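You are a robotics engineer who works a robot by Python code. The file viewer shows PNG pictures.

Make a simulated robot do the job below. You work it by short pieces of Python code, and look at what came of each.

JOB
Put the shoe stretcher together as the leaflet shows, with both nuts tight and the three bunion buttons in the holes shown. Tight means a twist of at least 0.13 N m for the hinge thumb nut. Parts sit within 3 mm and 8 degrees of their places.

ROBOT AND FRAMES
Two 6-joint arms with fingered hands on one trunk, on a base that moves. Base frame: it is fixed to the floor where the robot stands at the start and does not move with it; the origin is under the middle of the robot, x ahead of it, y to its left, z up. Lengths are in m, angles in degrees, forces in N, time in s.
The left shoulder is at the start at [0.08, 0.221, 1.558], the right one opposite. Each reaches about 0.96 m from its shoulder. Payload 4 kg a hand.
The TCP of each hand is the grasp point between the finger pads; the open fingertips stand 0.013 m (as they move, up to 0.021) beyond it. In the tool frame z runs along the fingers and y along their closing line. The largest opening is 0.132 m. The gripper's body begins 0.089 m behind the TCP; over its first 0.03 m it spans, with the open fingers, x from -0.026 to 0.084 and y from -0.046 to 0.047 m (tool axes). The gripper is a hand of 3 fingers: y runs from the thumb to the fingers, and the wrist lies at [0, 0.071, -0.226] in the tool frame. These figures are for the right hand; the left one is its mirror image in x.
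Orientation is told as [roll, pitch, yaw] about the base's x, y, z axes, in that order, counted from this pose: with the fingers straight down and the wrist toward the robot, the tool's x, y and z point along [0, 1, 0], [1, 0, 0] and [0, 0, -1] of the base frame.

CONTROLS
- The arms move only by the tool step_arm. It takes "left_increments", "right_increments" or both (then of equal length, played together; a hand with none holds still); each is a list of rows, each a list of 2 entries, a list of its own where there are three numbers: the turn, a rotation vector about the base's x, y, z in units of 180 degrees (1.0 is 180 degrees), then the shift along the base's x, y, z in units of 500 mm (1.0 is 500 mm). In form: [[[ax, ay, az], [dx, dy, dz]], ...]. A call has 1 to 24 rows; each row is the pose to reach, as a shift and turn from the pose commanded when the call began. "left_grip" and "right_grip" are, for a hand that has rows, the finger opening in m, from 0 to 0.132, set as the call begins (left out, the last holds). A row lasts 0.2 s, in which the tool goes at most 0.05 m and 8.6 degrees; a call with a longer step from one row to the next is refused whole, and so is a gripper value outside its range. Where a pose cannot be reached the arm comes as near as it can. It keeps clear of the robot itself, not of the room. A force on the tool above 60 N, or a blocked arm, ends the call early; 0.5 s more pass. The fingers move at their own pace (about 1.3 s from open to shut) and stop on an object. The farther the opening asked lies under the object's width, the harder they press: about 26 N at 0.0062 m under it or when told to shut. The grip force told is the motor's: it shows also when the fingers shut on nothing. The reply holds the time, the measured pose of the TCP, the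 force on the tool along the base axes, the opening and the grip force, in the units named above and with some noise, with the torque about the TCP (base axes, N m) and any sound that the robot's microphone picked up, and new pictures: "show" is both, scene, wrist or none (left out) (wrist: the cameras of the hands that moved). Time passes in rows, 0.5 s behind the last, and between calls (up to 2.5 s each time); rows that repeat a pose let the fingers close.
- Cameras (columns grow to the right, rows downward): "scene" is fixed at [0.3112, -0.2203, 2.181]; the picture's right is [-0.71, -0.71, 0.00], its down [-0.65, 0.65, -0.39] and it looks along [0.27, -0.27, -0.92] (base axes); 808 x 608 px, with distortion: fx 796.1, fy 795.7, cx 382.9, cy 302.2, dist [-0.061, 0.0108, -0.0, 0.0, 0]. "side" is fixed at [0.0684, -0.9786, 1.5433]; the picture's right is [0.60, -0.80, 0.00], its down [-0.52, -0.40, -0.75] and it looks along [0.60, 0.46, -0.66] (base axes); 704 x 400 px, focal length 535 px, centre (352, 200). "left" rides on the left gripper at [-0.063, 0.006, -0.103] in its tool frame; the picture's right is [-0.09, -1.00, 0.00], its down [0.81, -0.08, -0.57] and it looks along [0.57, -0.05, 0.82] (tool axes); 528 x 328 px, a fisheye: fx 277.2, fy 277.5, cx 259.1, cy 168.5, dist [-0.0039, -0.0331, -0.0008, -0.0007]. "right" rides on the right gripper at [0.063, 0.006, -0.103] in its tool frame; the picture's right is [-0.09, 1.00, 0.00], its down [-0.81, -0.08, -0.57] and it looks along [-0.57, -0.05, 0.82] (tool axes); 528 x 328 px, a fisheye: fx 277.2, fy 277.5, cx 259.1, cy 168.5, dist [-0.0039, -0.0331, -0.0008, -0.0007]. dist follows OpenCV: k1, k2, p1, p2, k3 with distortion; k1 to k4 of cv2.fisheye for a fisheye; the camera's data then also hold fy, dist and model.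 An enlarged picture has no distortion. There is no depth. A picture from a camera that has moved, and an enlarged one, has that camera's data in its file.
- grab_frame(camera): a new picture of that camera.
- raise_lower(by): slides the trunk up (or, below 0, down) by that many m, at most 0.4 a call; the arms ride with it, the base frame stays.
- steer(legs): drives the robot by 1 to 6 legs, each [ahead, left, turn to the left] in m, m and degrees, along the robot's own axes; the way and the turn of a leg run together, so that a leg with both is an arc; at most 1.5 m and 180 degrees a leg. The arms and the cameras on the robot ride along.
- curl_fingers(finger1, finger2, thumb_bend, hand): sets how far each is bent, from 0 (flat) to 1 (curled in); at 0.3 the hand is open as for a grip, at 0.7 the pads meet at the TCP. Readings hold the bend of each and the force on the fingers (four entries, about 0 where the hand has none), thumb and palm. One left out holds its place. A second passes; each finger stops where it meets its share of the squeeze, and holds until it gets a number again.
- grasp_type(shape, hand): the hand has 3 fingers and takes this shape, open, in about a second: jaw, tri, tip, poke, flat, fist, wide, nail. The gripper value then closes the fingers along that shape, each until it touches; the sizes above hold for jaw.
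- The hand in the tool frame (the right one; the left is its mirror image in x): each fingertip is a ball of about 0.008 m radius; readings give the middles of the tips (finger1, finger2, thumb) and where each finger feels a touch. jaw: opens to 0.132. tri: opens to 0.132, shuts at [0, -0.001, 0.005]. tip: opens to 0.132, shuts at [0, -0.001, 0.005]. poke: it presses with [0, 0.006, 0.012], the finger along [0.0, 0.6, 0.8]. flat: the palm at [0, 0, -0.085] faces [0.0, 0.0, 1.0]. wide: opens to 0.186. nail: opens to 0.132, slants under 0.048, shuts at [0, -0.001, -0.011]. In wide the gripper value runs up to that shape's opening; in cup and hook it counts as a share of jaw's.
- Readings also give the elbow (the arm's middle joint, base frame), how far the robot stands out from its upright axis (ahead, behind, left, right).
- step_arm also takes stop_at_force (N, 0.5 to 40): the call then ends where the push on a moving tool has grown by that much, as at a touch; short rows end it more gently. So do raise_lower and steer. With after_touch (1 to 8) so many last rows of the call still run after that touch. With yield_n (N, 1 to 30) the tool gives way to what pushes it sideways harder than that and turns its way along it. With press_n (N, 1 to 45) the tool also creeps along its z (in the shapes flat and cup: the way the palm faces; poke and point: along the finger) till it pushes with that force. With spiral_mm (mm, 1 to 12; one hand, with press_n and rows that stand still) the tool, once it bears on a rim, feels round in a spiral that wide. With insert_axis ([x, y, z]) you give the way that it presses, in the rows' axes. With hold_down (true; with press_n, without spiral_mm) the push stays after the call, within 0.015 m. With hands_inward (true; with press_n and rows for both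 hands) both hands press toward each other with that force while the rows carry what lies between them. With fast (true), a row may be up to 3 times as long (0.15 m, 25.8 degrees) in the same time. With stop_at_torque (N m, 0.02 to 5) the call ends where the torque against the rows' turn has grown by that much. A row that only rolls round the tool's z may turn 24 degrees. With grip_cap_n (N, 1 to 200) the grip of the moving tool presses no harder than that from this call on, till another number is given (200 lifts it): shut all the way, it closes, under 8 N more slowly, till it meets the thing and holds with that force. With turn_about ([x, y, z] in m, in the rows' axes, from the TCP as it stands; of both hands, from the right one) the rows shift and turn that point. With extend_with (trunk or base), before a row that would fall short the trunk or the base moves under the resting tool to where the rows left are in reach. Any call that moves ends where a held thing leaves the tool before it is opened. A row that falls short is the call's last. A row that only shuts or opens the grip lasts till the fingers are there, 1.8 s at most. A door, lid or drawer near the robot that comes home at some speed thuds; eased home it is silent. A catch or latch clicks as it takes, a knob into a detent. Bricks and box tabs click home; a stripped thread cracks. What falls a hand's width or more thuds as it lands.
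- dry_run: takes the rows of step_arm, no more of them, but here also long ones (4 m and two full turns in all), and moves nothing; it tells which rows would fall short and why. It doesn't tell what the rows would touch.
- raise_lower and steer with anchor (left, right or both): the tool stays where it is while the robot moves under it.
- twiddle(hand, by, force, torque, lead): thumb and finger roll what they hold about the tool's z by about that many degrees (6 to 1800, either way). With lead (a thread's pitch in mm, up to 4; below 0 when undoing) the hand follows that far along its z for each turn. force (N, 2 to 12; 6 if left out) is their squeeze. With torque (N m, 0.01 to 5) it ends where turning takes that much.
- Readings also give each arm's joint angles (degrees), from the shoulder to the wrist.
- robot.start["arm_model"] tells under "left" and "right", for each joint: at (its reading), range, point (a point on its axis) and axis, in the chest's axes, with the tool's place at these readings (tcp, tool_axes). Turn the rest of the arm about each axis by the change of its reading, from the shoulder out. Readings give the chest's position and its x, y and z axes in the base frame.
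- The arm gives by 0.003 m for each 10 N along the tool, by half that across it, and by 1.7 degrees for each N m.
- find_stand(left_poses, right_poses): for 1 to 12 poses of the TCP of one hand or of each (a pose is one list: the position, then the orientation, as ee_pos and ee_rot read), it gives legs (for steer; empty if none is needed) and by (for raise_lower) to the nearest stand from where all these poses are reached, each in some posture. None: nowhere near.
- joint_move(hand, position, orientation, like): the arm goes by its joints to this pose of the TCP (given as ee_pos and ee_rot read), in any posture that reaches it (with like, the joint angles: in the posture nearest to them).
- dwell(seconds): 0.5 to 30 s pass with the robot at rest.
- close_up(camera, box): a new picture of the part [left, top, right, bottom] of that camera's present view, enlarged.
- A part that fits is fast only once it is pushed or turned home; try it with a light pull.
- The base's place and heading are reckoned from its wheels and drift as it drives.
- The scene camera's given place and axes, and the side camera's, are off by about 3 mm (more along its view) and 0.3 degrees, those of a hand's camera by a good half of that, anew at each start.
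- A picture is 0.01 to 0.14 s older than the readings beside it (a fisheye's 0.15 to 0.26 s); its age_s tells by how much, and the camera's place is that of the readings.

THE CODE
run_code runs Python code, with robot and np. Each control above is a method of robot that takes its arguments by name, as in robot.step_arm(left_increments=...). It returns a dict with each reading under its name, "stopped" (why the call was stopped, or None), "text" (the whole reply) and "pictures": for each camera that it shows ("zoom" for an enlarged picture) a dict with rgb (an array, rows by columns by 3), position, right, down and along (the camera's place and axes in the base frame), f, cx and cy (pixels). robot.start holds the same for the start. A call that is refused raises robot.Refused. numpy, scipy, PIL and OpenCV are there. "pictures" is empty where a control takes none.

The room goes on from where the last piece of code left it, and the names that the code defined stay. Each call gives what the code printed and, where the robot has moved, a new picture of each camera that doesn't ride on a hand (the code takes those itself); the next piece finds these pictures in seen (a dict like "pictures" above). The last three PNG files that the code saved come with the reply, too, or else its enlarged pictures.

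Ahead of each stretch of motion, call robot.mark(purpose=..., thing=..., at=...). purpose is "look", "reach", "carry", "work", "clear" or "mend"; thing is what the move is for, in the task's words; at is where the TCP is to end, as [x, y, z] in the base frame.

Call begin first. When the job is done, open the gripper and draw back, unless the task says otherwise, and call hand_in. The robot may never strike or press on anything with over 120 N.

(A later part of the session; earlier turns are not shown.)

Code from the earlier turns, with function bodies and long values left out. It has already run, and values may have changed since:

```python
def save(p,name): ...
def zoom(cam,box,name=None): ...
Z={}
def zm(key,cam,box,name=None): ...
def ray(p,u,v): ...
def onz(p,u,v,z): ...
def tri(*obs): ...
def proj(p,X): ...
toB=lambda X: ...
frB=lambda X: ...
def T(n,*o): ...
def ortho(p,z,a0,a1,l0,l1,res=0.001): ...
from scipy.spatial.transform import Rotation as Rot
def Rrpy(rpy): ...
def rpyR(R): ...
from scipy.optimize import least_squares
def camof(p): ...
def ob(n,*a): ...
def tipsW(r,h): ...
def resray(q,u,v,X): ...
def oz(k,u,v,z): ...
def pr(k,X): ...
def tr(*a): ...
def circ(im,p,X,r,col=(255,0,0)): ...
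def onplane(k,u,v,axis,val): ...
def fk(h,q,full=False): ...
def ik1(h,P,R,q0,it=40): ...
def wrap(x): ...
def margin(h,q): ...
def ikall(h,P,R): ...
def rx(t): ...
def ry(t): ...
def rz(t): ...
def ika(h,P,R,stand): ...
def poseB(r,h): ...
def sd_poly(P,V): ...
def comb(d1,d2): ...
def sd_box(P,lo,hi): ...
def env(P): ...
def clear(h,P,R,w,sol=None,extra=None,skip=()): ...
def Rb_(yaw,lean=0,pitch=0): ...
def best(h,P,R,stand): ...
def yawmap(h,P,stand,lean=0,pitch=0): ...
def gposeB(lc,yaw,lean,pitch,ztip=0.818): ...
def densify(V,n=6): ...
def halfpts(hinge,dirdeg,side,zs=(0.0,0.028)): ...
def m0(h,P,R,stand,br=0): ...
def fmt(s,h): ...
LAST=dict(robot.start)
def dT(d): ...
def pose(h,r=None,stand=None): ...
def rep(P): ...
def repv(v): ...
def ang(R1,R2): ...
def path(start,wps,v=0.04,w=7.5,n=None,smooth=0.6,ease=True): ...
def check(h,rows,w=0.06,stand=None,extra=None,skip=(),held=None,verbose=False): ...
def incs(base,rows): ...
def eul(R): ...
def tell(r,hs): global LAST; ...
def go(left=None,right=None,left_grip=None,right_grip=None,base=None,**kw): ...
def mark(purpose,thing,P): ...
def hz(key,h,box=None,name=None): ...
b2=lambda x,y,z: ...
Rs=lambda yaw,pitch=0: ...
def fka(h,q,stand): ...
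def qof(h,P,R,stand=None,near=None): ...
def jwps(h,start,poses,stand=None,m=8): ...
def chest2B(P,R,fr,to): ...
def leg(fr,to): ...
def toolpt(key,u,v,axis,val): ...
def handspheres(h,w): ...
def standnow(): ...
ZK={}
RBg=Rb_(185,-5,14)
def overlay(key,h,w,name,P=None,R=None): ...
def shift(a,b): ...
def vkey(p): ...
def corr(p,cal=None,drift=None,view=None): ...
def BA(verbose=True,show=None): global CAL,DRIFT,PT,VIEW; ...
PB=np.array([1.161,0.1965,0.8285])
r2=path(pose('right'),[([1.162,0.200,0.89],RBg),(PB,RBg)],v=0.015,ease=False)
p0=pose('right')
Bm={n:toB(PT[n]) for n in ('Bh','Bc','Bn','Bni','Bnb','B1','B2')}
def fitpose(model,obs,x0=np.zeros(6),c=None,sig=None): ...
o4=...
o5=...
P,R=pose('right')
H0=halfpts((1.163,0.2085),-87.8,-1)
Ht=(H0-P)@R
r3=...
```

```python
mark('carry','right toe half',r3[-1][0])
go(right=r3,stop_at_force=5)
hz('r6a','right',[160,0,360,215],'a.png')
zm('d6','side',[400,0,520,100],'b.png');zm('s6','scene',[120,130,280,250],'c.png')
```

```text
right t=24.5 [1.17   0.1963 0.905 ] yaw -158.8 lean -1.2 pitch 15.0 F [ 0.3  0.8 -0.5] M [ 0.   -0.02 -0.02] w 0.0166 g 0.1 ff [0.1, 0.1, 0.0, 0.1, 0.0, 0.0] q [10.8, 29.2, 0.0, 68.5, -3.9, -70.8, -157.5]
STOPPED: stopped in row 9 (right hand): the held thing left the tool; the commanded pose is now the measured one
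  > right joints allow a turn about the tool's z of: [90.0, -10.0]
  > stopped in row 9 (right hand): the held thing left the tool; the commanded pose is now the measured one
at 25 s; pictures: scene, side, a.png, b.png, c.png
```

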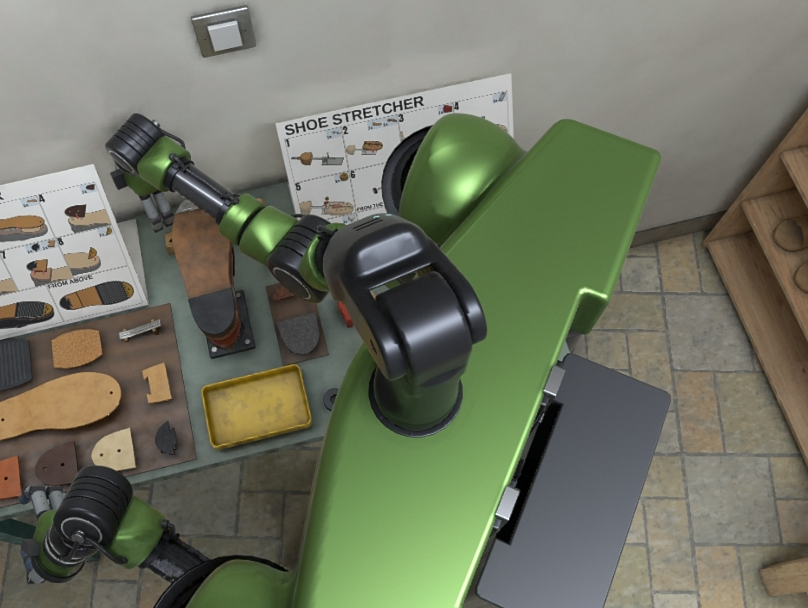

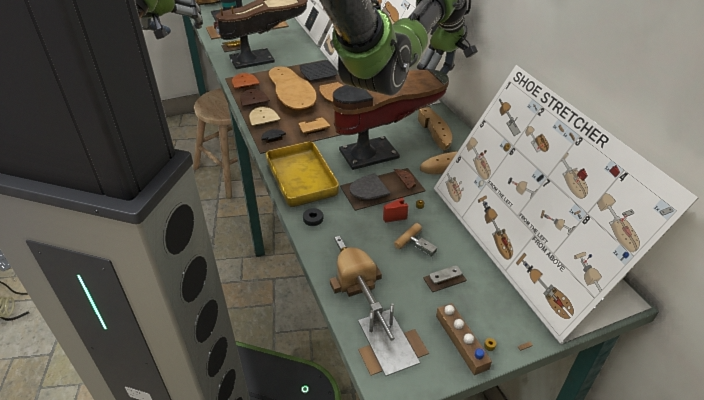

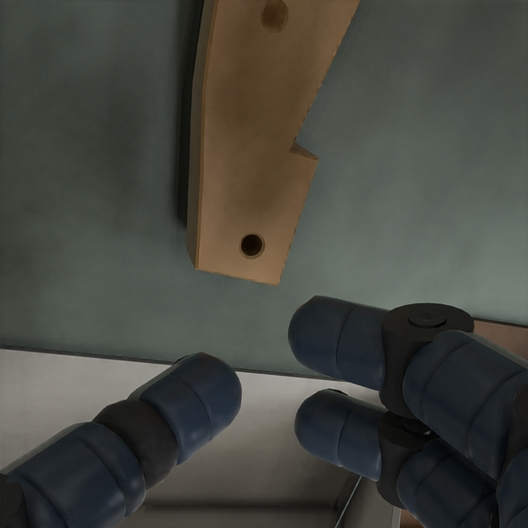

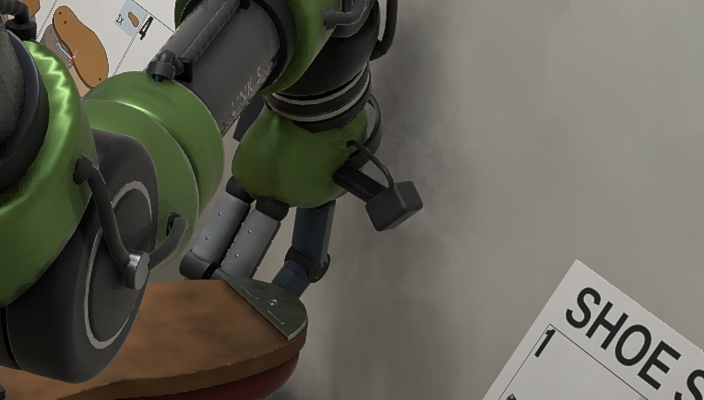

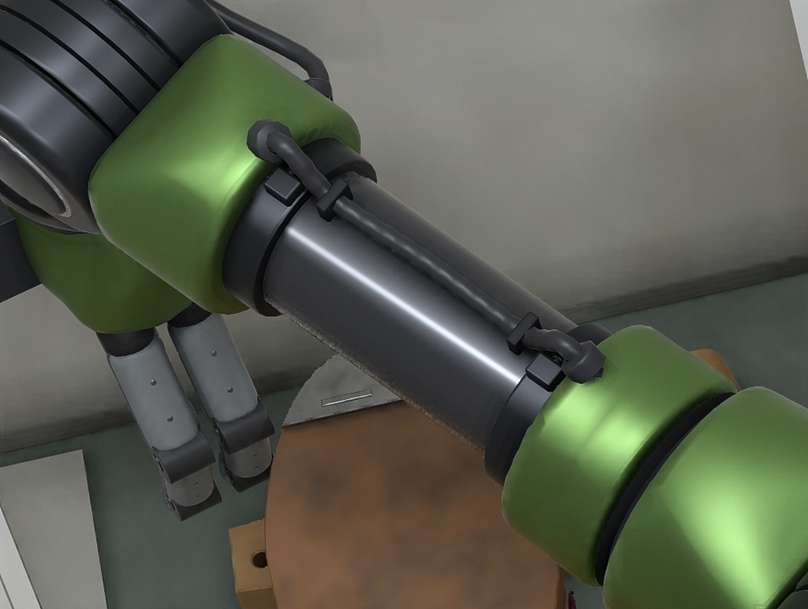

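```python
hz('r6','right',None,'a.png')
zm('d6b','side',[405,95,470,180],'b.png');zm('s6b','scene',[150,200,270,290],'c.png')
print(LAST['text'])
```

```text
time: 24.5
left_ee_pos: [0.7592, 0.0393, 1.0515]
left_ee_rot: [42.1, -17.6, -50.6]
left_force: [-0.8, -0.8, -0.4]
left_moment: [-0.01, 0.03, 0.02]
left_gripper_width: 0.0577
left_grasp_force: 0.1
left_shape: jaw
left_bend: [0.53, 0.53, 0.52]
left_finger forces: [0.0, 0.1, 0.0, 0.0, 0.0, 0.0]
left_fingertips: [[-0.0124, 0.0371, 0.0052], [0.012, 0.037, 0.0056], [0.0006, -0.0384, 0.0044]]
left_joint angles: [-9.0, -9.1, 0.0, 134.7, -40.0, -102.5, -58.5]
left_elbow: [0.3555, -0.1342, 1.0667]
right_ee_pos: [1.1109, -0.4173, 0.9053]
right_ee_rot: [-6.5, -13.6, 171.2]
right_force: [0.7, 0.5, -0.5]
right_moment: [-0.01, -0.02, -0.02]
right_gripper_width: 0.0166
right_grasp_force: 0.1
right_shape: jaw
right_bend: [0.65, 0.65, 0.65]
right_finger forces: [0.1, 0.1, 0.0, 0.1, 0.0, 0.0]
right_fingertips: [[0.012, 0.0153, 0.005], [-0.0123, 0.0155, 0.0048], [0.0004, -0.0173, 0.0033]]
right_joint angles: [10.8, 29.2, 0.0, 68.5, -3.9, -70.8, -157.5]
right_elbow: [0.7515, -0.503, 1.1329]
right joints allow a turn about the tool's z of: [90.0, -10.0]
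trunk travel left (down, up): [-0.695, 0.145]
robot x, y, heading: [0.3866, -0.3629, 21.2]
stands out: [0.727, 0.29, 0.311, 0.416]
chest position: [0.3863, -0.3637, 1.4423]
chest axes: [[0.9324, 0.3614, -0.0023], [-0.3614, 0.9324, 0.0003], [0.0023, 0.0005, 1.0]]
stopped in row 9 (right hand): the held thing left the tool; the commanded pose is now the measured one
at 25 s; pictures: a.png, b.png, c.png
```

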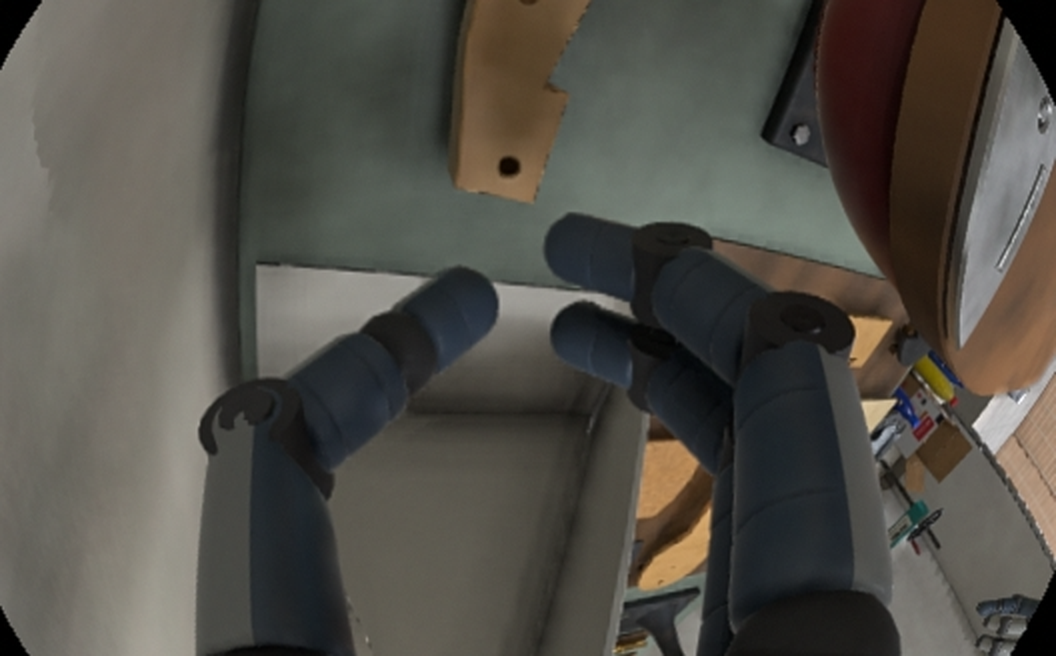

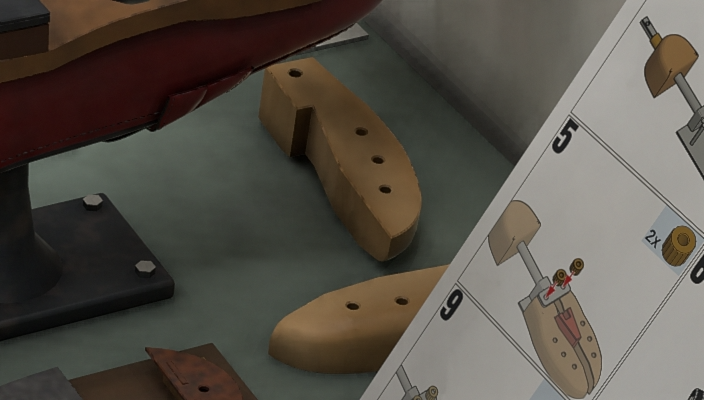

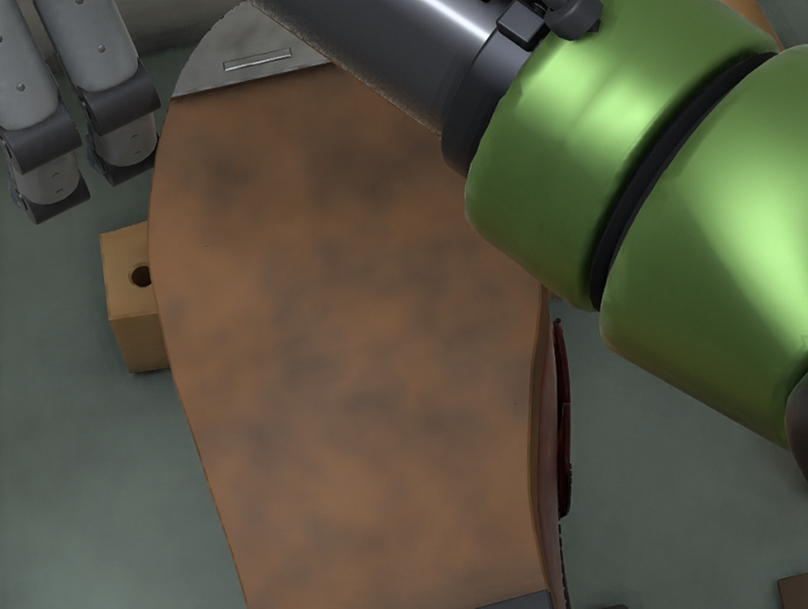

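```python
print('hinge',tr('r6a',252,245.5,'d6b',295,73,'s6b',141,275))
print('h1',tr('r6a',275,15,'d6b',361,131))
print('notch',tr('r6a',319,156,'d6b',296,110))
print('heel inner',tr('r6a',278,286,'s6b',111,319))
print('heel outer',tr('r6a',196,268,'s6b',100,235))
print('heel inner bottom',oz('s6b',129,373,0.8005))
for z in (0.826,0.829,0.832): print(z,'h2',oz('d6b',377,159,z),'h3',oz('d6b',385,189,z),'tip',oz('d6b',391,237,z))
print('tip low',oz('d6b',388,261,0.803))
P,R=pose('right');print(P,eul(R))
```

```text
hinge (array([1.1573, 0.1886, 0.8369]), [0.22, 0.21, 0.36])
h1 (array([1.1655, 0.1317, 0.8327]), [0.15, 0.15])
notch (array([1.1433, 0.1604, 0.8337]), [0.09, 0.09])
heel inner (array([1.1454, 0.1994, 0.8379]), [0.27, 0.27])
heel outer (array([1.1729, 0.1981, 0.8378]), [0.06, 0.06])
heel inner bottom [1.1478 0.2031 0.8005]
0.826 h2 [1.1661 0.1143 0.826 ] h3 [1.1564 0.0889 0.826 ] tip [1.1384 0.0513 0.826 ]
0.829 h2 [1.1635 0.1104 0.829 ] h3 [1.1539 0.0852 0.829 ] tip [1.1359 0.0477 0.829 ]
0.832 h2 [1.161  0.1066 0.832 ] h3 [1.1514 0.0814 0.832 ] tip [1.1335 0.0441 0.832 ]
tip low [1.1453 0.0613 0.803 ]
[1.17   0.1963 0.905 ] yaw -158.8 lean -1.2 pitch 15.0
at 25 s; pictures: none, as the robot has not moved
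```

```python
def bframe(h,phi):
    d=np.array([np.cos(np.radians(phi)),np.sin(np.radians(phi)),0]); n=np.array([-d[1],d[0],0]); return np.array([h[0],h[1],0]),d,n   # n: outer side when upside down
def tin(s): return np.interp(s,[-0.01,0.0289,0.0291,0.079,0.138],[-0.0125,-0.0125,-0.003,-0.0125,-0.0125])
def tout(s): return np.interp(s,[-0.01,0.017,0.033,0.057,0.08,0.104,0.123],[0.0145,0.0205,0.024,0.027,0.0255,0.020,0.011])
def gripUD(h,phi,s,dy,lean,pitch,z=0.8245):
    o,d,n=bframe(h,phi); R=rz(phi+90+dy)@Rb_(180,lean,pitch); ti=(tin(s-0.012)+tin(s+0.012))/2
    c=o+d*s+n*(ti+tout(s))/2+[0,0,z]; return c-0.005*R[:,2],R,tout(s)-ti
def hclear(Hw): E=env(Hw); return min(E['shoe'].min(),E['wall'].min(),E['leaf2'].min())
res=[]
for s in (0.052,0.033):
  res=[]
  for phi in (-90,-80,-70,-62,-55):
    for ha in (1.15,1.16,1.17,1.18,1.19):
      for hl in (0.21,0.22,0.232):
        H=halfpts((ha,hl),phi,1,zs=(0.003,0.033))
        if H[:,0].max()>1.245 or H[:,1].max()>0.251: continue
        for lean in (-8,0,8,14):
          for pitch in (0,4):
            P,R,w=gripUD((ha,hl),phi,s,0,lean,pitch)
            c0=clear('right',P,R,w+0.012,skip=('table',))
            if c0[0]<0.002: continue
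            c1=min(min(clear('right',P+[0,0,dz],R,w,skip=('table',))[0],hclear(H+[0,0,dz])) for dz in (0.04,0.07,0.1,0.13))
            res.append((round(min(c0[0],c1),4),c0,phi,ha,hl,lean,pitch,P))
  res.sort(key=lambda x:-x[0]); print(s)
  for x in res[:10]: print(x)
```

```text
0.052
(np.float64(0.0061), (0.0077, 'leaf2', 10), -55, 1.15, 0.232, 0, 4, array([1.1879, 0.1951, 0.8295]))
(0.0061, (0.0061, 'leaf2', 10), -55, 1.16, 0.22, 8, 4, array([1.1975, 0.1836, 0.8294]))
(np.float64(0.0061), (0.0068, 'wall', 7), -55, 1.16, 0.232, 0, 0, array([1.1976, 0.1949, 0.8295]))
(0.0054, (0.0054, 'wall', 25), -62, 1.16, 0.232, 0, 4, array([1.1931, 0.1907, 0.8295]))
(0.0049, (0.0085, 'wall', 25), -62, 1.16, 0.232, 0, 0, array([1.1928, 0.1906, 0.8295]))
(0.0044, (0.0126, 'leaf2', 10), -55, 1.15, 0.232, 0, 0, array([1.1876, 0.1949, 0.8295]))
(0.0043, (0.0043, 'wall', 25), -80, 1.17, 0.232, 0, 4, array([1.1887, 0.1825, 0.8295]))
(0.0043, (0.0109, 'leaf2', 10), -55, 1.16, 0.22, 8, 0, array([1.1972, 0.1834, 0.8295]))
(0.0037, (0.0084, 'wall', 25), -70, 1.16, 0.232, 0, 4, array([1.187 , 0.1865, 0.8295]))
(0.0036, (0.0068, 'wall', 7), -55, 1.16, 0.22, 0, 0, array([1.1976, 0.1829, 0.8295]))
0.033
(0.0089, (0.0089, 'shoe', 9), -80, 1.16, 0.232, -8, 4, array([1.1735, 0.2002, 0.8294]))
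(0.0085, (0.0085, 'wall', 25), -80, 1.17, 0.232, -8, 4, array([1.1835, 0.2002, 0.8294]))
(np.float64(0.008), (0.0121, 'leaf2', 10), -70, 1.16, 0.232, -8, 4, array([1.1788, 0.203 , 0.8294]))
(0.0079, (0.0097, 'wall', 25), -80, 1.17, 0.22, 0, 4, array([1.1833, 0.1888, 0.8295]))
(0.0078, (0.0078, 'wall', 25), -70, 1.17, 0.232, -8, 0, array([1.1884, 0.2029, 0.8295]))
(0.0077, (0.0094, 'wall', 25), -62, 1.17, 0.22, 0, 0, array([1.192 , 0.1943, 0.8295]))
(0.007, (0.007, 'shoe', 2), -80, 1.17, 0.232, -8, 0, array([1.1831, 0.2001, 0.8295]))
(0.007, (0.007, 'wall', 25), -70, 1.17, 0.22, 0, 4, array([1.1885, 0.1916, 0.8295]))
(np.float64(0.0068), (0.0097, 'leaf2', 10), -62, 1.15, 0.232, -8, 4, array([1.1726, 0.2059, 0.8294]))
(np.float64(0.0068), (0.0124, 'shoe', 2), -62, 1.16, 0.232, -8, 0, array([1.1823, 0.2057, 0.8295]))
at 25 s; pictures: none, as the robot has not moved
```

```python
for s in (0.009,0.033):
  for pitch in (4,7,10,13):
    res=[]
    for dy in (0,5,10,15):
        for lean in (-5,0,5,10,15):
            P,R,w=gripUD((1.1573,0.1886),-93,s,dy,lean,pitch); res.append((clear('right',P,R,w+0.012,skip=('table',)),dy,lean,P))
    res.sort(key=lambda x:-x[0][0]); print(s,pitch,res[:2])
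for ha,hl,phi,s in ((1.17,0.224,-78,0.033),(1.167,0.232,-72,0.052),(1.165,0.235,-70,0.052)):
  for lean,pitch in ((0,0),(0,3),(-4,3),(4,3)):
    P,R,w=gripUD((ha,hl),phi,s,0,lean,pitch);H=halfpts((ha,hl),phi,1,zs=(0.003,0.033))
    print(s,lean,pitch,P,round(w,4),clear('right',P,R,w+0.008,skip=('table',)),[clear('right',P+[0,0,dz],R,w,skip=('table',))[:2] for dz in (0.05,0.09,0.13)],hclear(H+[0,0,0.12]).round(4),H[:,0].max().round(3),qof('right',P,R).round())
```

```text
0.009 4 [((-0.0018, 'shoe', 9), 15, 5, array([1.1602, 0.1799, 0.8295])), ((-0.0024, 'shoe', 7), 15, 10, array([1.1601, 0.1804, 0.8294]))]
0.009 7 [((0.0045, 'shoe', 7), 15, 5, array([1.1604, 0.18  , 0.8294])), ((0.0015, 'shoe', 9), 15, 0, array([1.1605, 0.1796, 0.8295]))]
0.009 10 [((0.0075, 'shoe', 12), 15, 0, array([1.1608, 0.1796, 0.8294])), ((0.0064, 'leaf2', 10), 15, 5, array([1.1607, 0.18  , 0.8294]))]
0.009 13 [((0.01, 'shoe', 12), 15, 0, array([1.161 , 0.1797, 0.8294])), ((0.0099, 'shoe', 12), 10, 0, array([1.1611, 0.1796, 0.8294]))]
0.033 4 [((-0.0037, 'shoe', 7), 15, 15, array([1.163 , 0.1566, 0.8293])), ((-0.0071, 'shoe', 7), 10, 15, array([1.1631, 0.1566, 0.8293]))]
0.033 7 [((0.0025, 'shoe', 7), 15, 15, array([1.1633, 0.1566, 0.8293])), ((-0.0007, 'shoe', 9), 15, 10, array([1.1633, 0.1562, 0.8294]))]
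0.033 10 [((0.0053, 'shoe', 7), 10, 15, array([1.1636, 0.1566, 0.8293])), ((0.0045, 'shoe', 12), 15, 15, array([1.1635, 0.1567, 0.8293]))]
0.033 13 [((0.008, 'shoe', 12), 10, 15, array([1.1639, 0.1566, 0.8292])), ((0.0065, 'shoe', 12), 15, 15, array([1.1638, 0.1567, 0.8292]))]
0.033 0 0 [1.1841 0.1933 0.8295] 0.0333 (0.0072, 'leaf2', 10) [(0.0072, 'leaf2'), (0.0085, 'leaf2'), (0.0137, 'wall')] 0.0174 1.212 [   6.   26.   59.  -26.  -53. -137.]
0.033 0 3 [1.1843 0.1933 0.8295] 0.0333 (0.0059, 'leaf2', 10) [(0.0059, 'leaf2'), (0.006, 'leaf2'), (0.011, 'wall')] 0.0174 1.212 [   7.   28.   56.  -23.  -54. -139.]
0.033 -4 3 [1.1844 0.193  0.8295] 0.0333 (0.0095, 'wall', 25) [(0.0079, 'shoe'), (0.0079, 'shoe'), (0.0103, 'wall')] 0.0174 1.212 [   9.   26.   59.  -19.  -52. -141.]
0.033 4 3 [1.1843 0.1936 0.8295] 0.0333 (-0.0024, 'leaf2', 10) [(-0.0024, 'leaf2'), (-0.0021, 'leaf2'), (0.0094, 'leaf2')] 0.0174 1.212 [   6.   30.   53.  -27.  -56. -138.]
0.052 0 0 [1.1921 0.1855 0.8295] 0.0337 (0.0062, 'wall', 25) [(0.0035, 'shoe'), (0.0035, 'shoe'), (0.0069, 'wall')] 0.0083 1.218 [   8.   25.   60.  -21.  -50. -147.]
0.052 0 3 [1.1924 0.1856 0.8295] 0.0337 (0.0036, 'wall', 25) [(0.0044, 'wall'), (0.0044, 'wall'), (0.0044, 'wall')] 0.0083 1.218 [   9.   28.   57.  -18.  -52. -149.]
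0.052 -4 3 [1.1925 0.1852 0.8295] 0.0337 (0.0025, 'wall', 25) [(0.0032, 'shoe'), (0.0032, 'shoe'), (0.0033, 'wall')] 0.0083 1.218 [  10.   26.   59.  -14.  -50. -151.]
0.052 4 3 [1.1923 0.1859 0.8295] 0.0337 (0.0047, 'wall', 25) [(0.0054, 'wall'), (0.0054, 'wall'), (0.0054, 'wall')] 0.0083 1.218 [   7.   29.   55.  -23.  -53. -147.]
0.052 0 0 [1.1917 0.1894 0.8295] 0.0337 (0.0071, 'wall', 25) [(0.0059, 'shoe'), (0.0059, 'shoe'), (0.0079, 'wall')] 0.005 1.219 [   8.   26.   60.  -19.  -49. -149.]
0.052 0 3 [1.192  0.1895 0.8295] 0.0337 (0.0046, 'wall', 25) [(0.0053, 'wall'), (0.0053, 'wall'), (0.0053, 'wall')] 0.005 1.219 [   9.   28.   57.  -17.  -51. -151.]
0.052 -4 3 [1.1921 0.1891 0.8295] 0.0337 (0.0034, 'wall', 25) [(0.0041, 'wall'), (0.0041, 'wall'), (0.0041, 'wall')] 0.005 1.219 [  10.   27.   58.  -12.  -50. -153.]
0.052 4 3 [1.1918 0.1898 0.8295] 0.0337 (0.0028, 'leaf2', 10) [(0.0028, 'leaf2'), (0.0028, 'leaf2'), (0.0065, 'wall')] 0.005 1.219 [   7.   29.   54.  -22.  -52. -149.]
at 25 s; pictures: none, as the robot has not moved
```

```python
Pp,Rp,w=gripUD((1.1573,0.1886),-93,0.008,13,-1,11,z=0.826)
rr=path(pose('right'),[(Pp+[0.001,0.010,0.036],Rp),(Pp,Rp)],v=0.014,w=3,ease=False)
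check('right',rr,0.046,skip=('table',))
mark('mend','right toe half',Pp)
go(right=rr,right_grip=0.046,stop_at_force=4)
hz('r7a','right',[160,0,360,215],'a.png')
```

```text
right 7 rows; margin 18, min elbow 58, max dq 3, clearance (0.0011, 'shoe', 13, 4) end q [   8.   28.   58.  -16.  -61. -142.]
right t=28.1 [1.1617 0.1791 0.8308] yaw -169.8 lean 0.9 pitch 11.0 F [ 0.7 -0.4 -0.4] M [-0.01  0.02 -0.01] w 0.0452 g 0.1 ff [0.1, 0.0, 0.0, 0.0, 0.0, 0.0] q [8.6, 26.6, 0.0, 60.4, -16.0, -62.3, -142.8]
  > right joints allow a turn about the tool's z of: [60.0, -20.0]
at 28 s; pictures: scene, side, a.png
```

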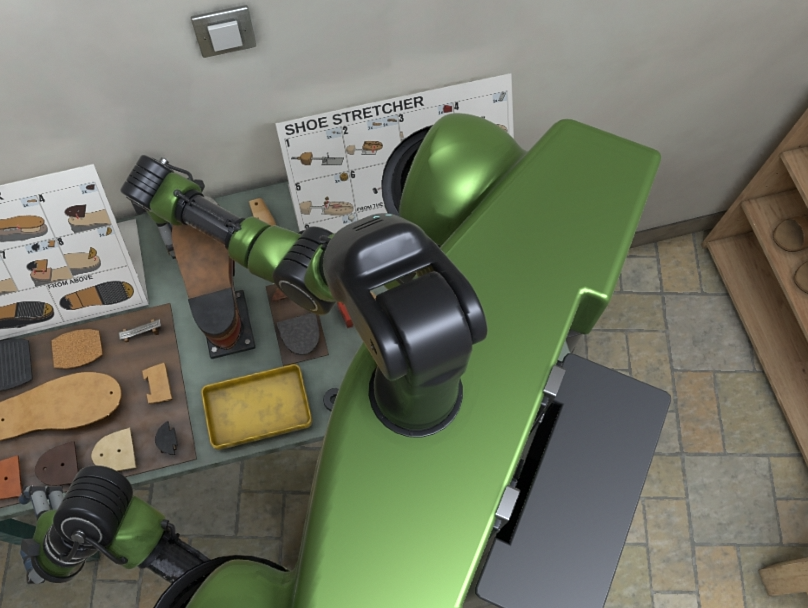

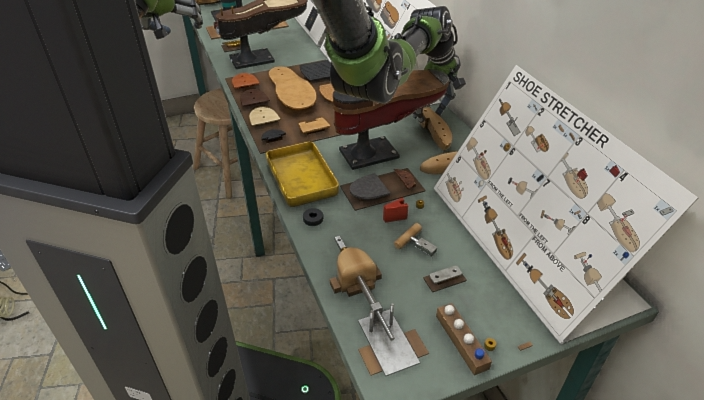

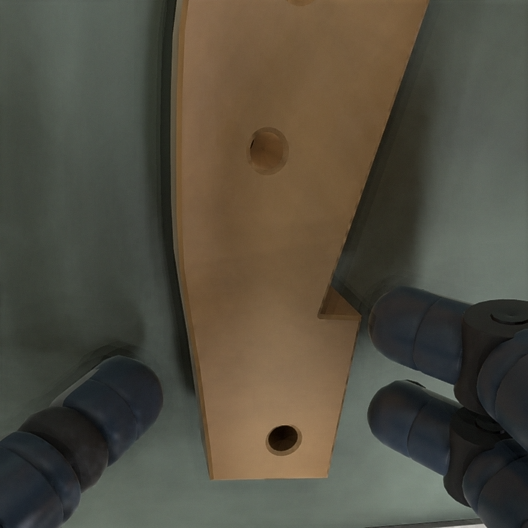

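```python
p0=pose('right')
go(right=[p0]*2,right_grip=0.0,grip_cap_n=5)
print(LAST['right_fingertips'],LAST['right_bend'])
hz('r8a','right',[160,0,360,215],'a.png')
zm('d8','side',[405,95,470,180],'b.png')
```

```text
right t=29.5 [1.1616 0.1792 0.8307] yaw -169.8 lean 0.9 pitch 11.0 F [ 1.  -0.2 -0.2] M [-0.01  0.04  0.  ] w 0.028 g 4.5 ff [2.5, 2.1, 0.0, 0.0, 4.5, 0.1] q [8.6, 26.6, 0.0, 60.4, -16.0, -62.3, -142.8]
  > right joints allow a turn about the tool's z of: [60.0, -20.0]
[[0.012, 0.0243, 0.0039], [-0.0122, 0.0204, 0.0058], [-0.0009, -0.0242, 0.0038]] [0.6, 0.63, 0.61]
at 29 s; pictures: scene, side, a.png, b.png
```

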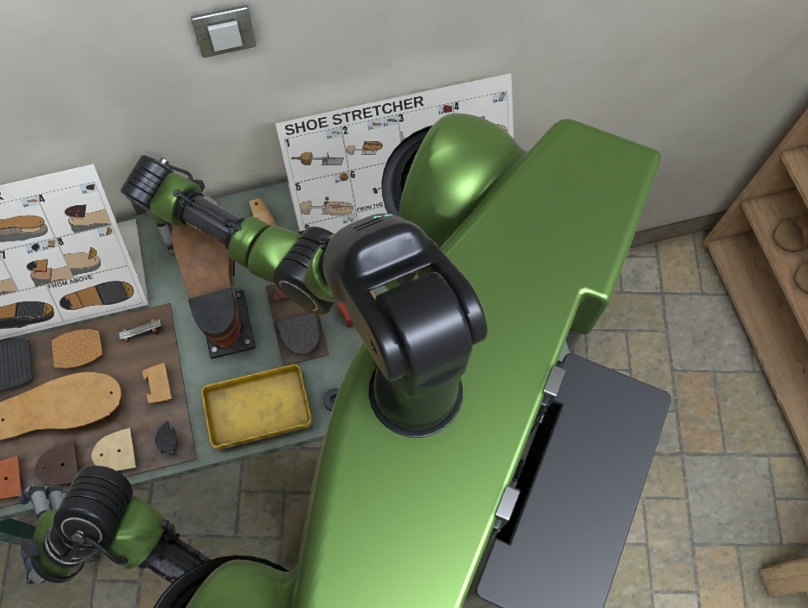

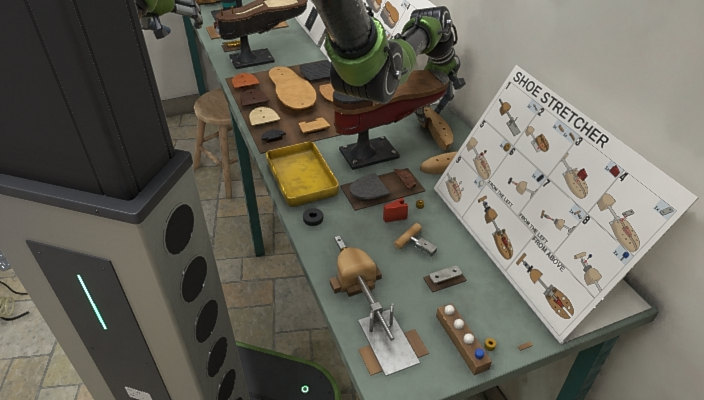

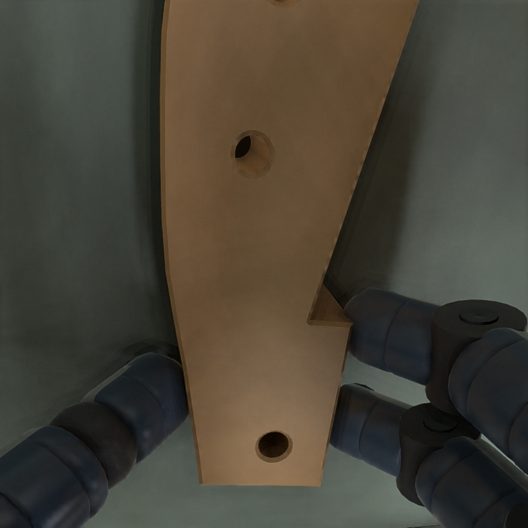

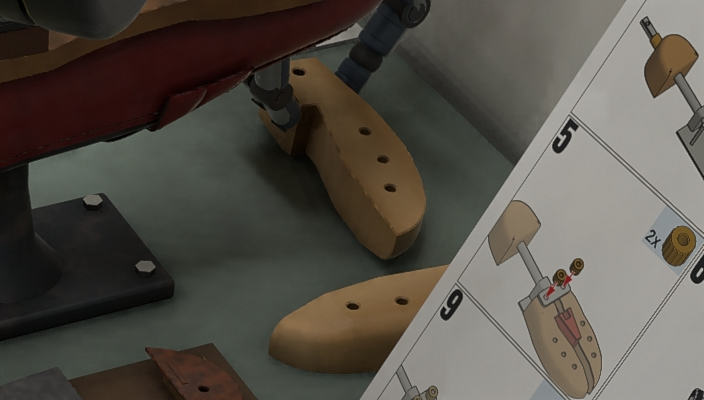

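```python
P,R=pose('right')
Pe=np.array([1.173,0.213,0.8308]); Re=rx(10)@ry(-3)@rz(15)@R
print(eul(Re),clear('right',Pe,Re,0.03,skip=('table',)))
rr=path((P,R),[(Pe,Re)],v=0.005,w=2.5,ease=False)
check('right',rr,0.03,skip=('table',))
print(min(clear('right',p,r_,0.03,skip=('table',))[0] for p,r_ in rr))
```

```text
yaw -154.1 lean -6.3 pitch 7.4 (0.004, 'leaf2', 10)
right 8 rows; margin 12, min elbow 58, max dq 3, clearance (0.004, 'leaf2', 10, 7) end q [  10.   27.   59.   -3.  -48. -160.]
0.004
at 29 s; pictures: none, as the robot has not moved
```

```python
mark('mend','right toe half',Pe)
go(right=rr,stop_at_force=4)
print(LAST['right_fingertips'],LAST['right_bend'])
hz('r9a','right',[160,0,360,215],'a.png')
zm('d9','side',[405,85,480,170],'b.png');zm('s9','scene',[120,190,260,290],'c.png')
```

```text
right t=31.5 [1.1749 0.2145 0.8316] yaw -154.2 lean -6.1 pitch 7.4 F [ 0.2  0.2 -0.4] M [-0.02 -0.01 -0.02] w 0.029 g 5.0 ff [2.6, 2.6, 0.0, 0.0, 5.0, 0.1] q [9.6, 25.9, 0.0, 60.3, -3.7, -49.5, -159.3]
  > right joints allow a turn about the tool's z of: [80.0, 0.0]
[[0.0116, 0.0236, 0.0049], [-0.012, 0.0192, 0.0049], [-0.0009, -0.0242, 0.0038]] [0.6, 0.63, 0.61]
at 32 s; pictures: scene, side, a.png, b.png, c.png
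```

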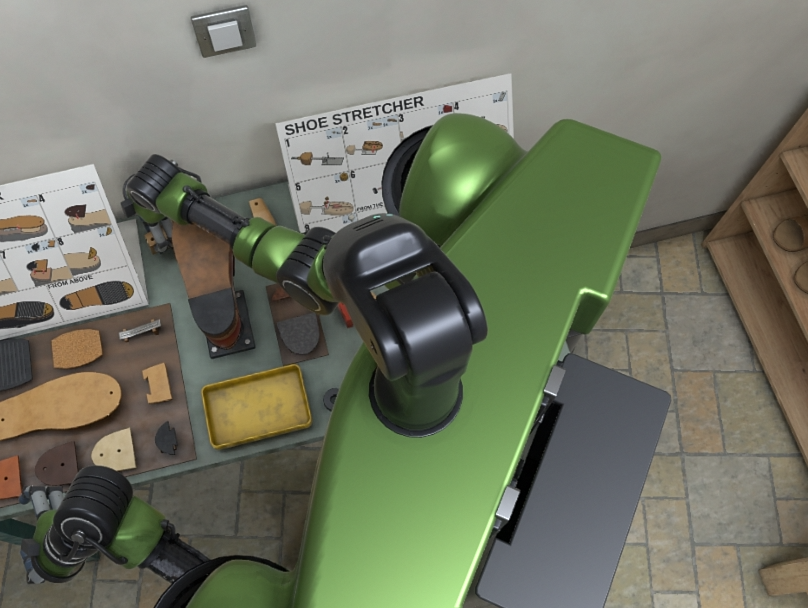

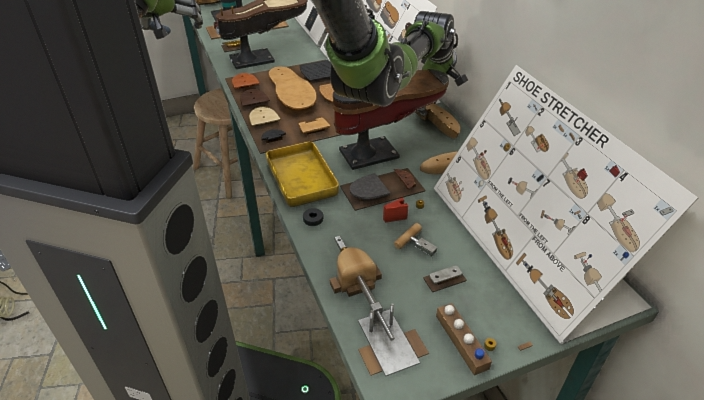

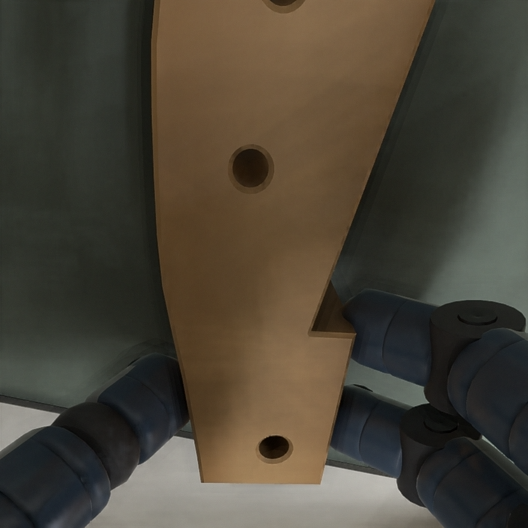

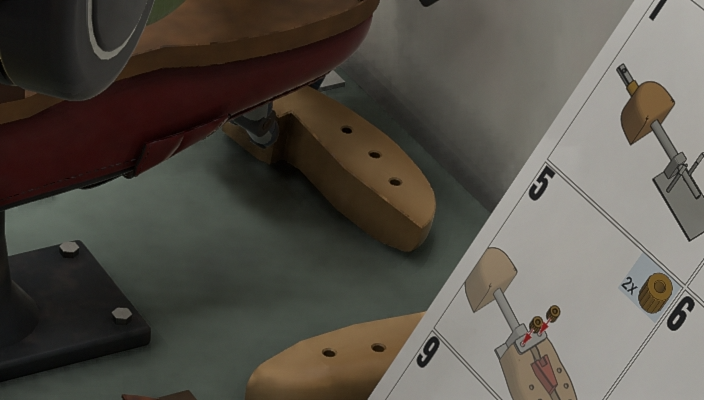

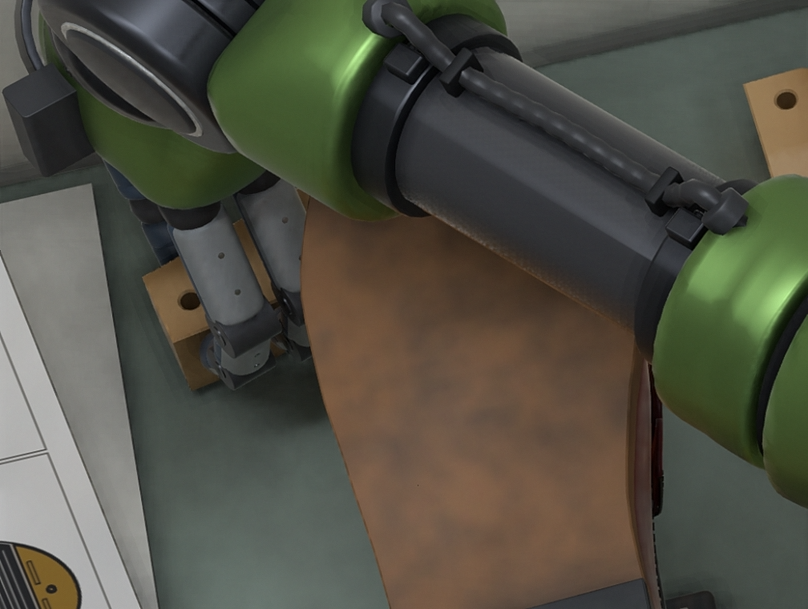

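```python
h9,e=tr('r9a',275,449.5,'s9',189,300); print('hinge',h9,e)
print('h1',tr('r9a',251.5,169,'d9',346,130))
print('heel inner',tr('r9a',320,484,'s9',173,343),'heel outer',tr('r9a',201,482,'s9',143,277))
print('notch',tr('r9a',356,334,'d9',275,119))
print([oz('d9',*p,z) for p,z in (((374,154),0.831),((395,182),0.829),((424,225),0.826))])
```

```text
hinge [1.1686 0.2221 0.8387] [0.28, 0.28]
h1 (array([1.1921, 0.1695, 0.8333]), [0.28, 0.28])
heel inner (array([1.154 , 0.2297, 0.8388]), [0.04, 0.04]) heel outer (array([1.1811, 0.2359, 0.8389]), [0.01, 0.01])
notch (array([1.1621, 0.1924, 0.8337]), [0.47, 0.47])
[array([1.196 , 0.1468, 0.831 ]), array([1.1944, 0.122 , 0.829 ]), array([1.1906, 0.0857, 0.826 ])]
at 32 s; pictures: none, as the robot has not moved
```

```python
hB=(1.1686,0.2221);ph=-77.8
H=halfpts(hB,ph,1,zs=(0.003,0.033)); print('half',hclear(H+[0,0,0.12]))
for s in (0.033,0.050):
  for dy in (0,5,10):
    for lean,pitch in ((0,0),(4,0),(8,0),(0,3),(4,3),(8,3)):
        P,R,w=gripUD(hB,ph,s,dy,lean,pitch)
        print(s,dy,lean,pitch,P,clear('right',P,R,w+0.008,skip=('table',)),[clear('right',P+[0,0,dz],R,w,skip=('table',))[:2] for dz in (0.03,0.06,0.09)])
```

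```text
half 0.01927295630499129
0.033 0 0 0 [1.1828 0.1914 0.8295] (0.0091, 'leaf2', 10) [(0.0091, 'leaf2'), (0.0067, 'shoe'), (0.0067, 'shoe')]
0.033 0 4 0 [1.1827 0.1917 0.8295] (0.0008, 'leaf2', 10) [(0.0008, 'leaf2'), (0.0008, 'leaf2'), (0.0032, 'leaf2')]
0.033 0 8 0 [1.1826 0.1921 0.8295] (-0.0072, 'leaf2', 10) [(-0.0072, 'leaf2'), (-0.0072, 'leaf2'), (-0.0035, 'leaf2')]
0.033 0 0 3 [1.183  0.1915 0.8295] (0.0077, 'leaf2', 10) [(0.0077, 'leaf2'), (0.0077, 'leaf2'), (0.008, 'leaf2')]
0.033 0 4 3 [1.183  0.1918 0.8295] (-0.0005, 'leaf2', 10) [(-0.0005, 'leaf2'), (-0.0005, 'leaf2'), (0.0, 'leaf2')]
0.033 0 8 3 [1.1829 0.1921 0.8294] (-0.0085, 'leaf2', 10) [(-0.0085, 'leaf2'), (-0.0085, 'leaf2'), (-0.0077, 'leaf2')]
0.033 5 0 0 [1.1828 0.1914 0.8295] (0.0101, 'leaf2', 10) [(0.0083, 'shoe'), (0.0042, 'shoe'), (0.0042, 'shoe')]
0.033 5 4 0 [1.1827 0.1917 0.8295] (0.0021, 'leaf2', 10) [(0.0021, 'leaf2'), (0.0021, 'leaf2'), (0.006, 'leaf2')]
0.033 5 8 0 [1.1826 0.1921 0.8295] (-0.0057, 'leaf2', 10) [(-0.0057, 'leaf2'), (-0.0057, 'leaf2'), (0.0002, 'leaf2')]
0.033 5 0 3 [1.183  0.1915 0.8295] (0.0083, 'leaf2', 10) [(0.0083, 'leaf2'), (0.0063, 'shoe'), (0.0063, 'shoe')]
0.033 5 4 3 [1.1829 0.1918 0.8295] (0.0002, 'leaf2', 10) [(0.0002, 'leaf2'), (0.0002, 'leaf2'), (0.0018, 'leaf2')]
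0.033 5 8 3 [1.1828 0.1921 0.8294] (-0.0076, 'leaf2', 10) [(-0.0076, 'leaf2'), (-0.0076, 'leaf2'), (-0.0048, 'leaf2')]
0.033 10 0 0 [1.1828 0.1914 0.8295] (0.0115, 'leaf2', 10) [(0.0078, 'shoe'), (0.0023, 'shoe'), (0.0023, 'shoe')]
0.033 10 4 0 [1.1826 0.1917 0.8295] (0.0037, 'leaf2', 10) [(0.0037, 'leaf2'), (0.0037, 'leaf2'), (0.0045, 'shoe')]
0.033 10 8 0 [1.1825 0.192  0.8295] (-0.0039, 'leaf2', 10) [(-0.0039, 'leaf2'), (-0.0037, 'leaf2'), (0.0043, 'leaf2')]
0.033 10 0 3 [1.183  0.1915 0.8295] (0.0091, 'leaf2', 10) [(0.0091, 'leaf2'), (0.0045, 'shoe'), (0.0045, 'shoe')]
0.033 10 4 3 [1.1829 0.1918 0.8295] (0.0013, 'leaf2', 10) [(0.0013, 'leaf2'), (0.0013, 'leaf2'), (0.0042, 'leaf2')]
0.033 10 8 3 [1.1828 0.1921 0.8294] (-0.0063, 'leaf2', 10) [(-0.0063, 'leaf2'), (-0.0063, 'leaf2'), (-0.0012, 'leaf2')]
0.05 0 0 0 [1.1885 0.1753 0.8295] (0.0068, 'shoe', 2) [(0.0029, 'shoe'), (-0.0044, 'shoe'), (-0.0044, 'shoe')]
0.05 0 4 0 [1.1884 0.1756 0.8295] (0.0093, 'wall', 25) [(0.0048, 'shoe'), (-0.0017, 'shoe'), (-0.0017, 'shoe')]
0.05 0 8 0 [1.1884 0.1759 0.8295] (0.009, 'leaf2', 10) [(0.0059, 'shoe'), (0.001, 'shoe'), (0.001, 'shoe')]
0.05 0 0 3 [1.1888 0.1753 0.8295] (0.0059, 'wall', 25) [(0.0051, 'shoe'), (-0.0025, 'shoe'), (-0.0025, 'shoe')]
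0.05 0 4 3 [1.1887 0.1756 0.8295] (0.0066, 'wall', 25) [(0.0059, 'shoe'), (0.0004, 'shoe'), (0.0004, 'shoe')]
0.05 0 8 3 [1.1886 0.176  0.8294] (0.0073, 'wall', 25) [(0.0073, 'shoe'), (0.0032, 'shoe'), (0.0032, 'shoe')]
0.05 5 0 0 [1.1885 0.1753 0.8295] (0.0058, 'shoe', 2) [(0.0021, 'shoe'), (-0.0067, 'shoe'), (-0.0067, 'shoe')]
0.05 5 4 0 [1.1884 0.1756 0.8295] (0.0107, 'wall', 25) [(0.0046, 'shoe'), (-0.0042, 'shoe'), (-0.0042, 'shoe')]
0.05 5 8 0 [1.1883 0.1759 0.8295] (0.0104, 'leaf2', 10) [(0.0049, 'shoe'), (-0.0017, 'shoe'), (-0.0017, 'shoe')]
0.05 5 0 3 [1.1888 0.1753 0.8295] (0.007, 'wall', 25) [(0.0054, 'shoe'), (-0.0046, 'shoe'), (-0.0046, 'shoe')]
0.05 5 4 3 [1.1887 0.1757 0.8295] (0.0081, 'wall', 25) [(0.0054, 'shoe'), (-0.002, 'shoe'), (-0.002, 'shoe')]
0.05 5 8 3 [1.1886 0.176  0.8294] (0.0085, 'leaf2', 10) [(0.0061, 'shoe'), (0.0007, 'shoe'), (0.0007, 'shoe')]
0.05 10 0 0 [1.1885 0.1753 0.8295] (0.0051, 'shoe', 2) [(0.0023, 'shoe'), (-0.0085, 'shoe'), (-0.0085, 'shoe')]
0.05 10 4 0 [1.1884 0.1756 0.8295] (0.0101, 'shoe', 5) [(0.0035, 'shoe'), (-0.0064, 'shoe'), (-0.0064, 'shoe')]
0.05 10 8 0 [1.1883 0.1759 0.8295] (0.0122, 'leaf2', 10) [(0.0047, 'shoe'), (-0.0041, 'shoe'), (-0.0041, 'shoe')]
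0.05 10 0 3 [1.1888 0.1754 0.8295] (0.0086, 'wall', 25) [(0.0059, 'shoe'), (-0.0058, 'shoe'), (-0.0058, 'shoe')]
0.05 10 4 3 [1.1886 0.1757 0.8295] (0.0099, 'wall', 25) [(0.0056, 'shoe'), (-0.004, 'shoe'), (-0.004, 'shoe')]
0.05 10 8 3 [1.1885 0.176  0.8294] (0.0098, 'leaf2', 10) [(0.0056, 'shoe'), (-0.0016, 'shoe'), (-0.0016, 'shoe')]
at 32 s; pictures: none, as the robot has not moved
```

```python
Pg,Rg,w=gripUD(hB,ph,0.051,0,5,0,z=0.8232)
p0=pose('right')
rr=[p0]*2+path(p0,[(Pg,Rg)],v=0.006,w=2.5,ease=False)
check('right',rr,0.05,skip=('table',))
assert min(clear('right',p,r_,0.05,skip=('table',))[0] for p,r_ in rr)>0
mark('mend','right toe half',Pg)
r=go(right=rr,right_grip=0.05,stop_at_force=4)
hz('r10a','right',[150,0,380,290],'a.png')
if not r['stopped']:
    go(right=[pose('right')]*2,right_grip=0.0,grip_cap_n=10)
    print(LAST['right_fingertips'],LAST['right_bend'])
    hz('r11a','right',[150,0,380,290],'b.png')
zm('d11','side',[405,85,480,170],'c.png')
```

```text
right 10 rows; margin 13, min elbow 58, max dq 3, clearance (0.0021, 'leaf2', 10, 0) end q [   6.   26.   58.  -29.  -55. -139.]
right t=35.5 [1.187  0.1734 0.8276] yaw -167.4 lean 4.9 pitch -1.2 F [-0.9 -0.4  0.6] M [-0.02  0.01  0.02] w 0.0489 g 0.0 ff [0.1, 0.1, 0.0, 0.0, 0.1, 0.0] q [6.3, 24.7, 0.0, 61.1, -29.2, -55.6, -139.3]
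  > right joints allow a turn about the tool's z of: [60.0, -20.0]
right t=37.1 [1.1862 0.173  0.828 ] yaw -167.4 lean 4.9 pitch -1.2 F [-0.5  0.8 -0.1] M [ 0.02 -0.01 -0.04] w 0.0309 g 8.9 ff [4.4, 3.6, 0.0, 0.0, 8.3, 0.0] q [6.3, 24.6, 0.0, 61.2, -29.1, -55.6, -139.3]
  > right joints allow a turn about the tool's z of: [60.0, -20.0]
[[0.0117, 0.0236, 0.0048], [-0.0122, 0.0199, 0.0048], [-0.0002, -0.0253, 0.0032]] [0.61, 0.63, 0.6]
at 37 s; pictures: scene, side, a.png, b.png, c.png
```

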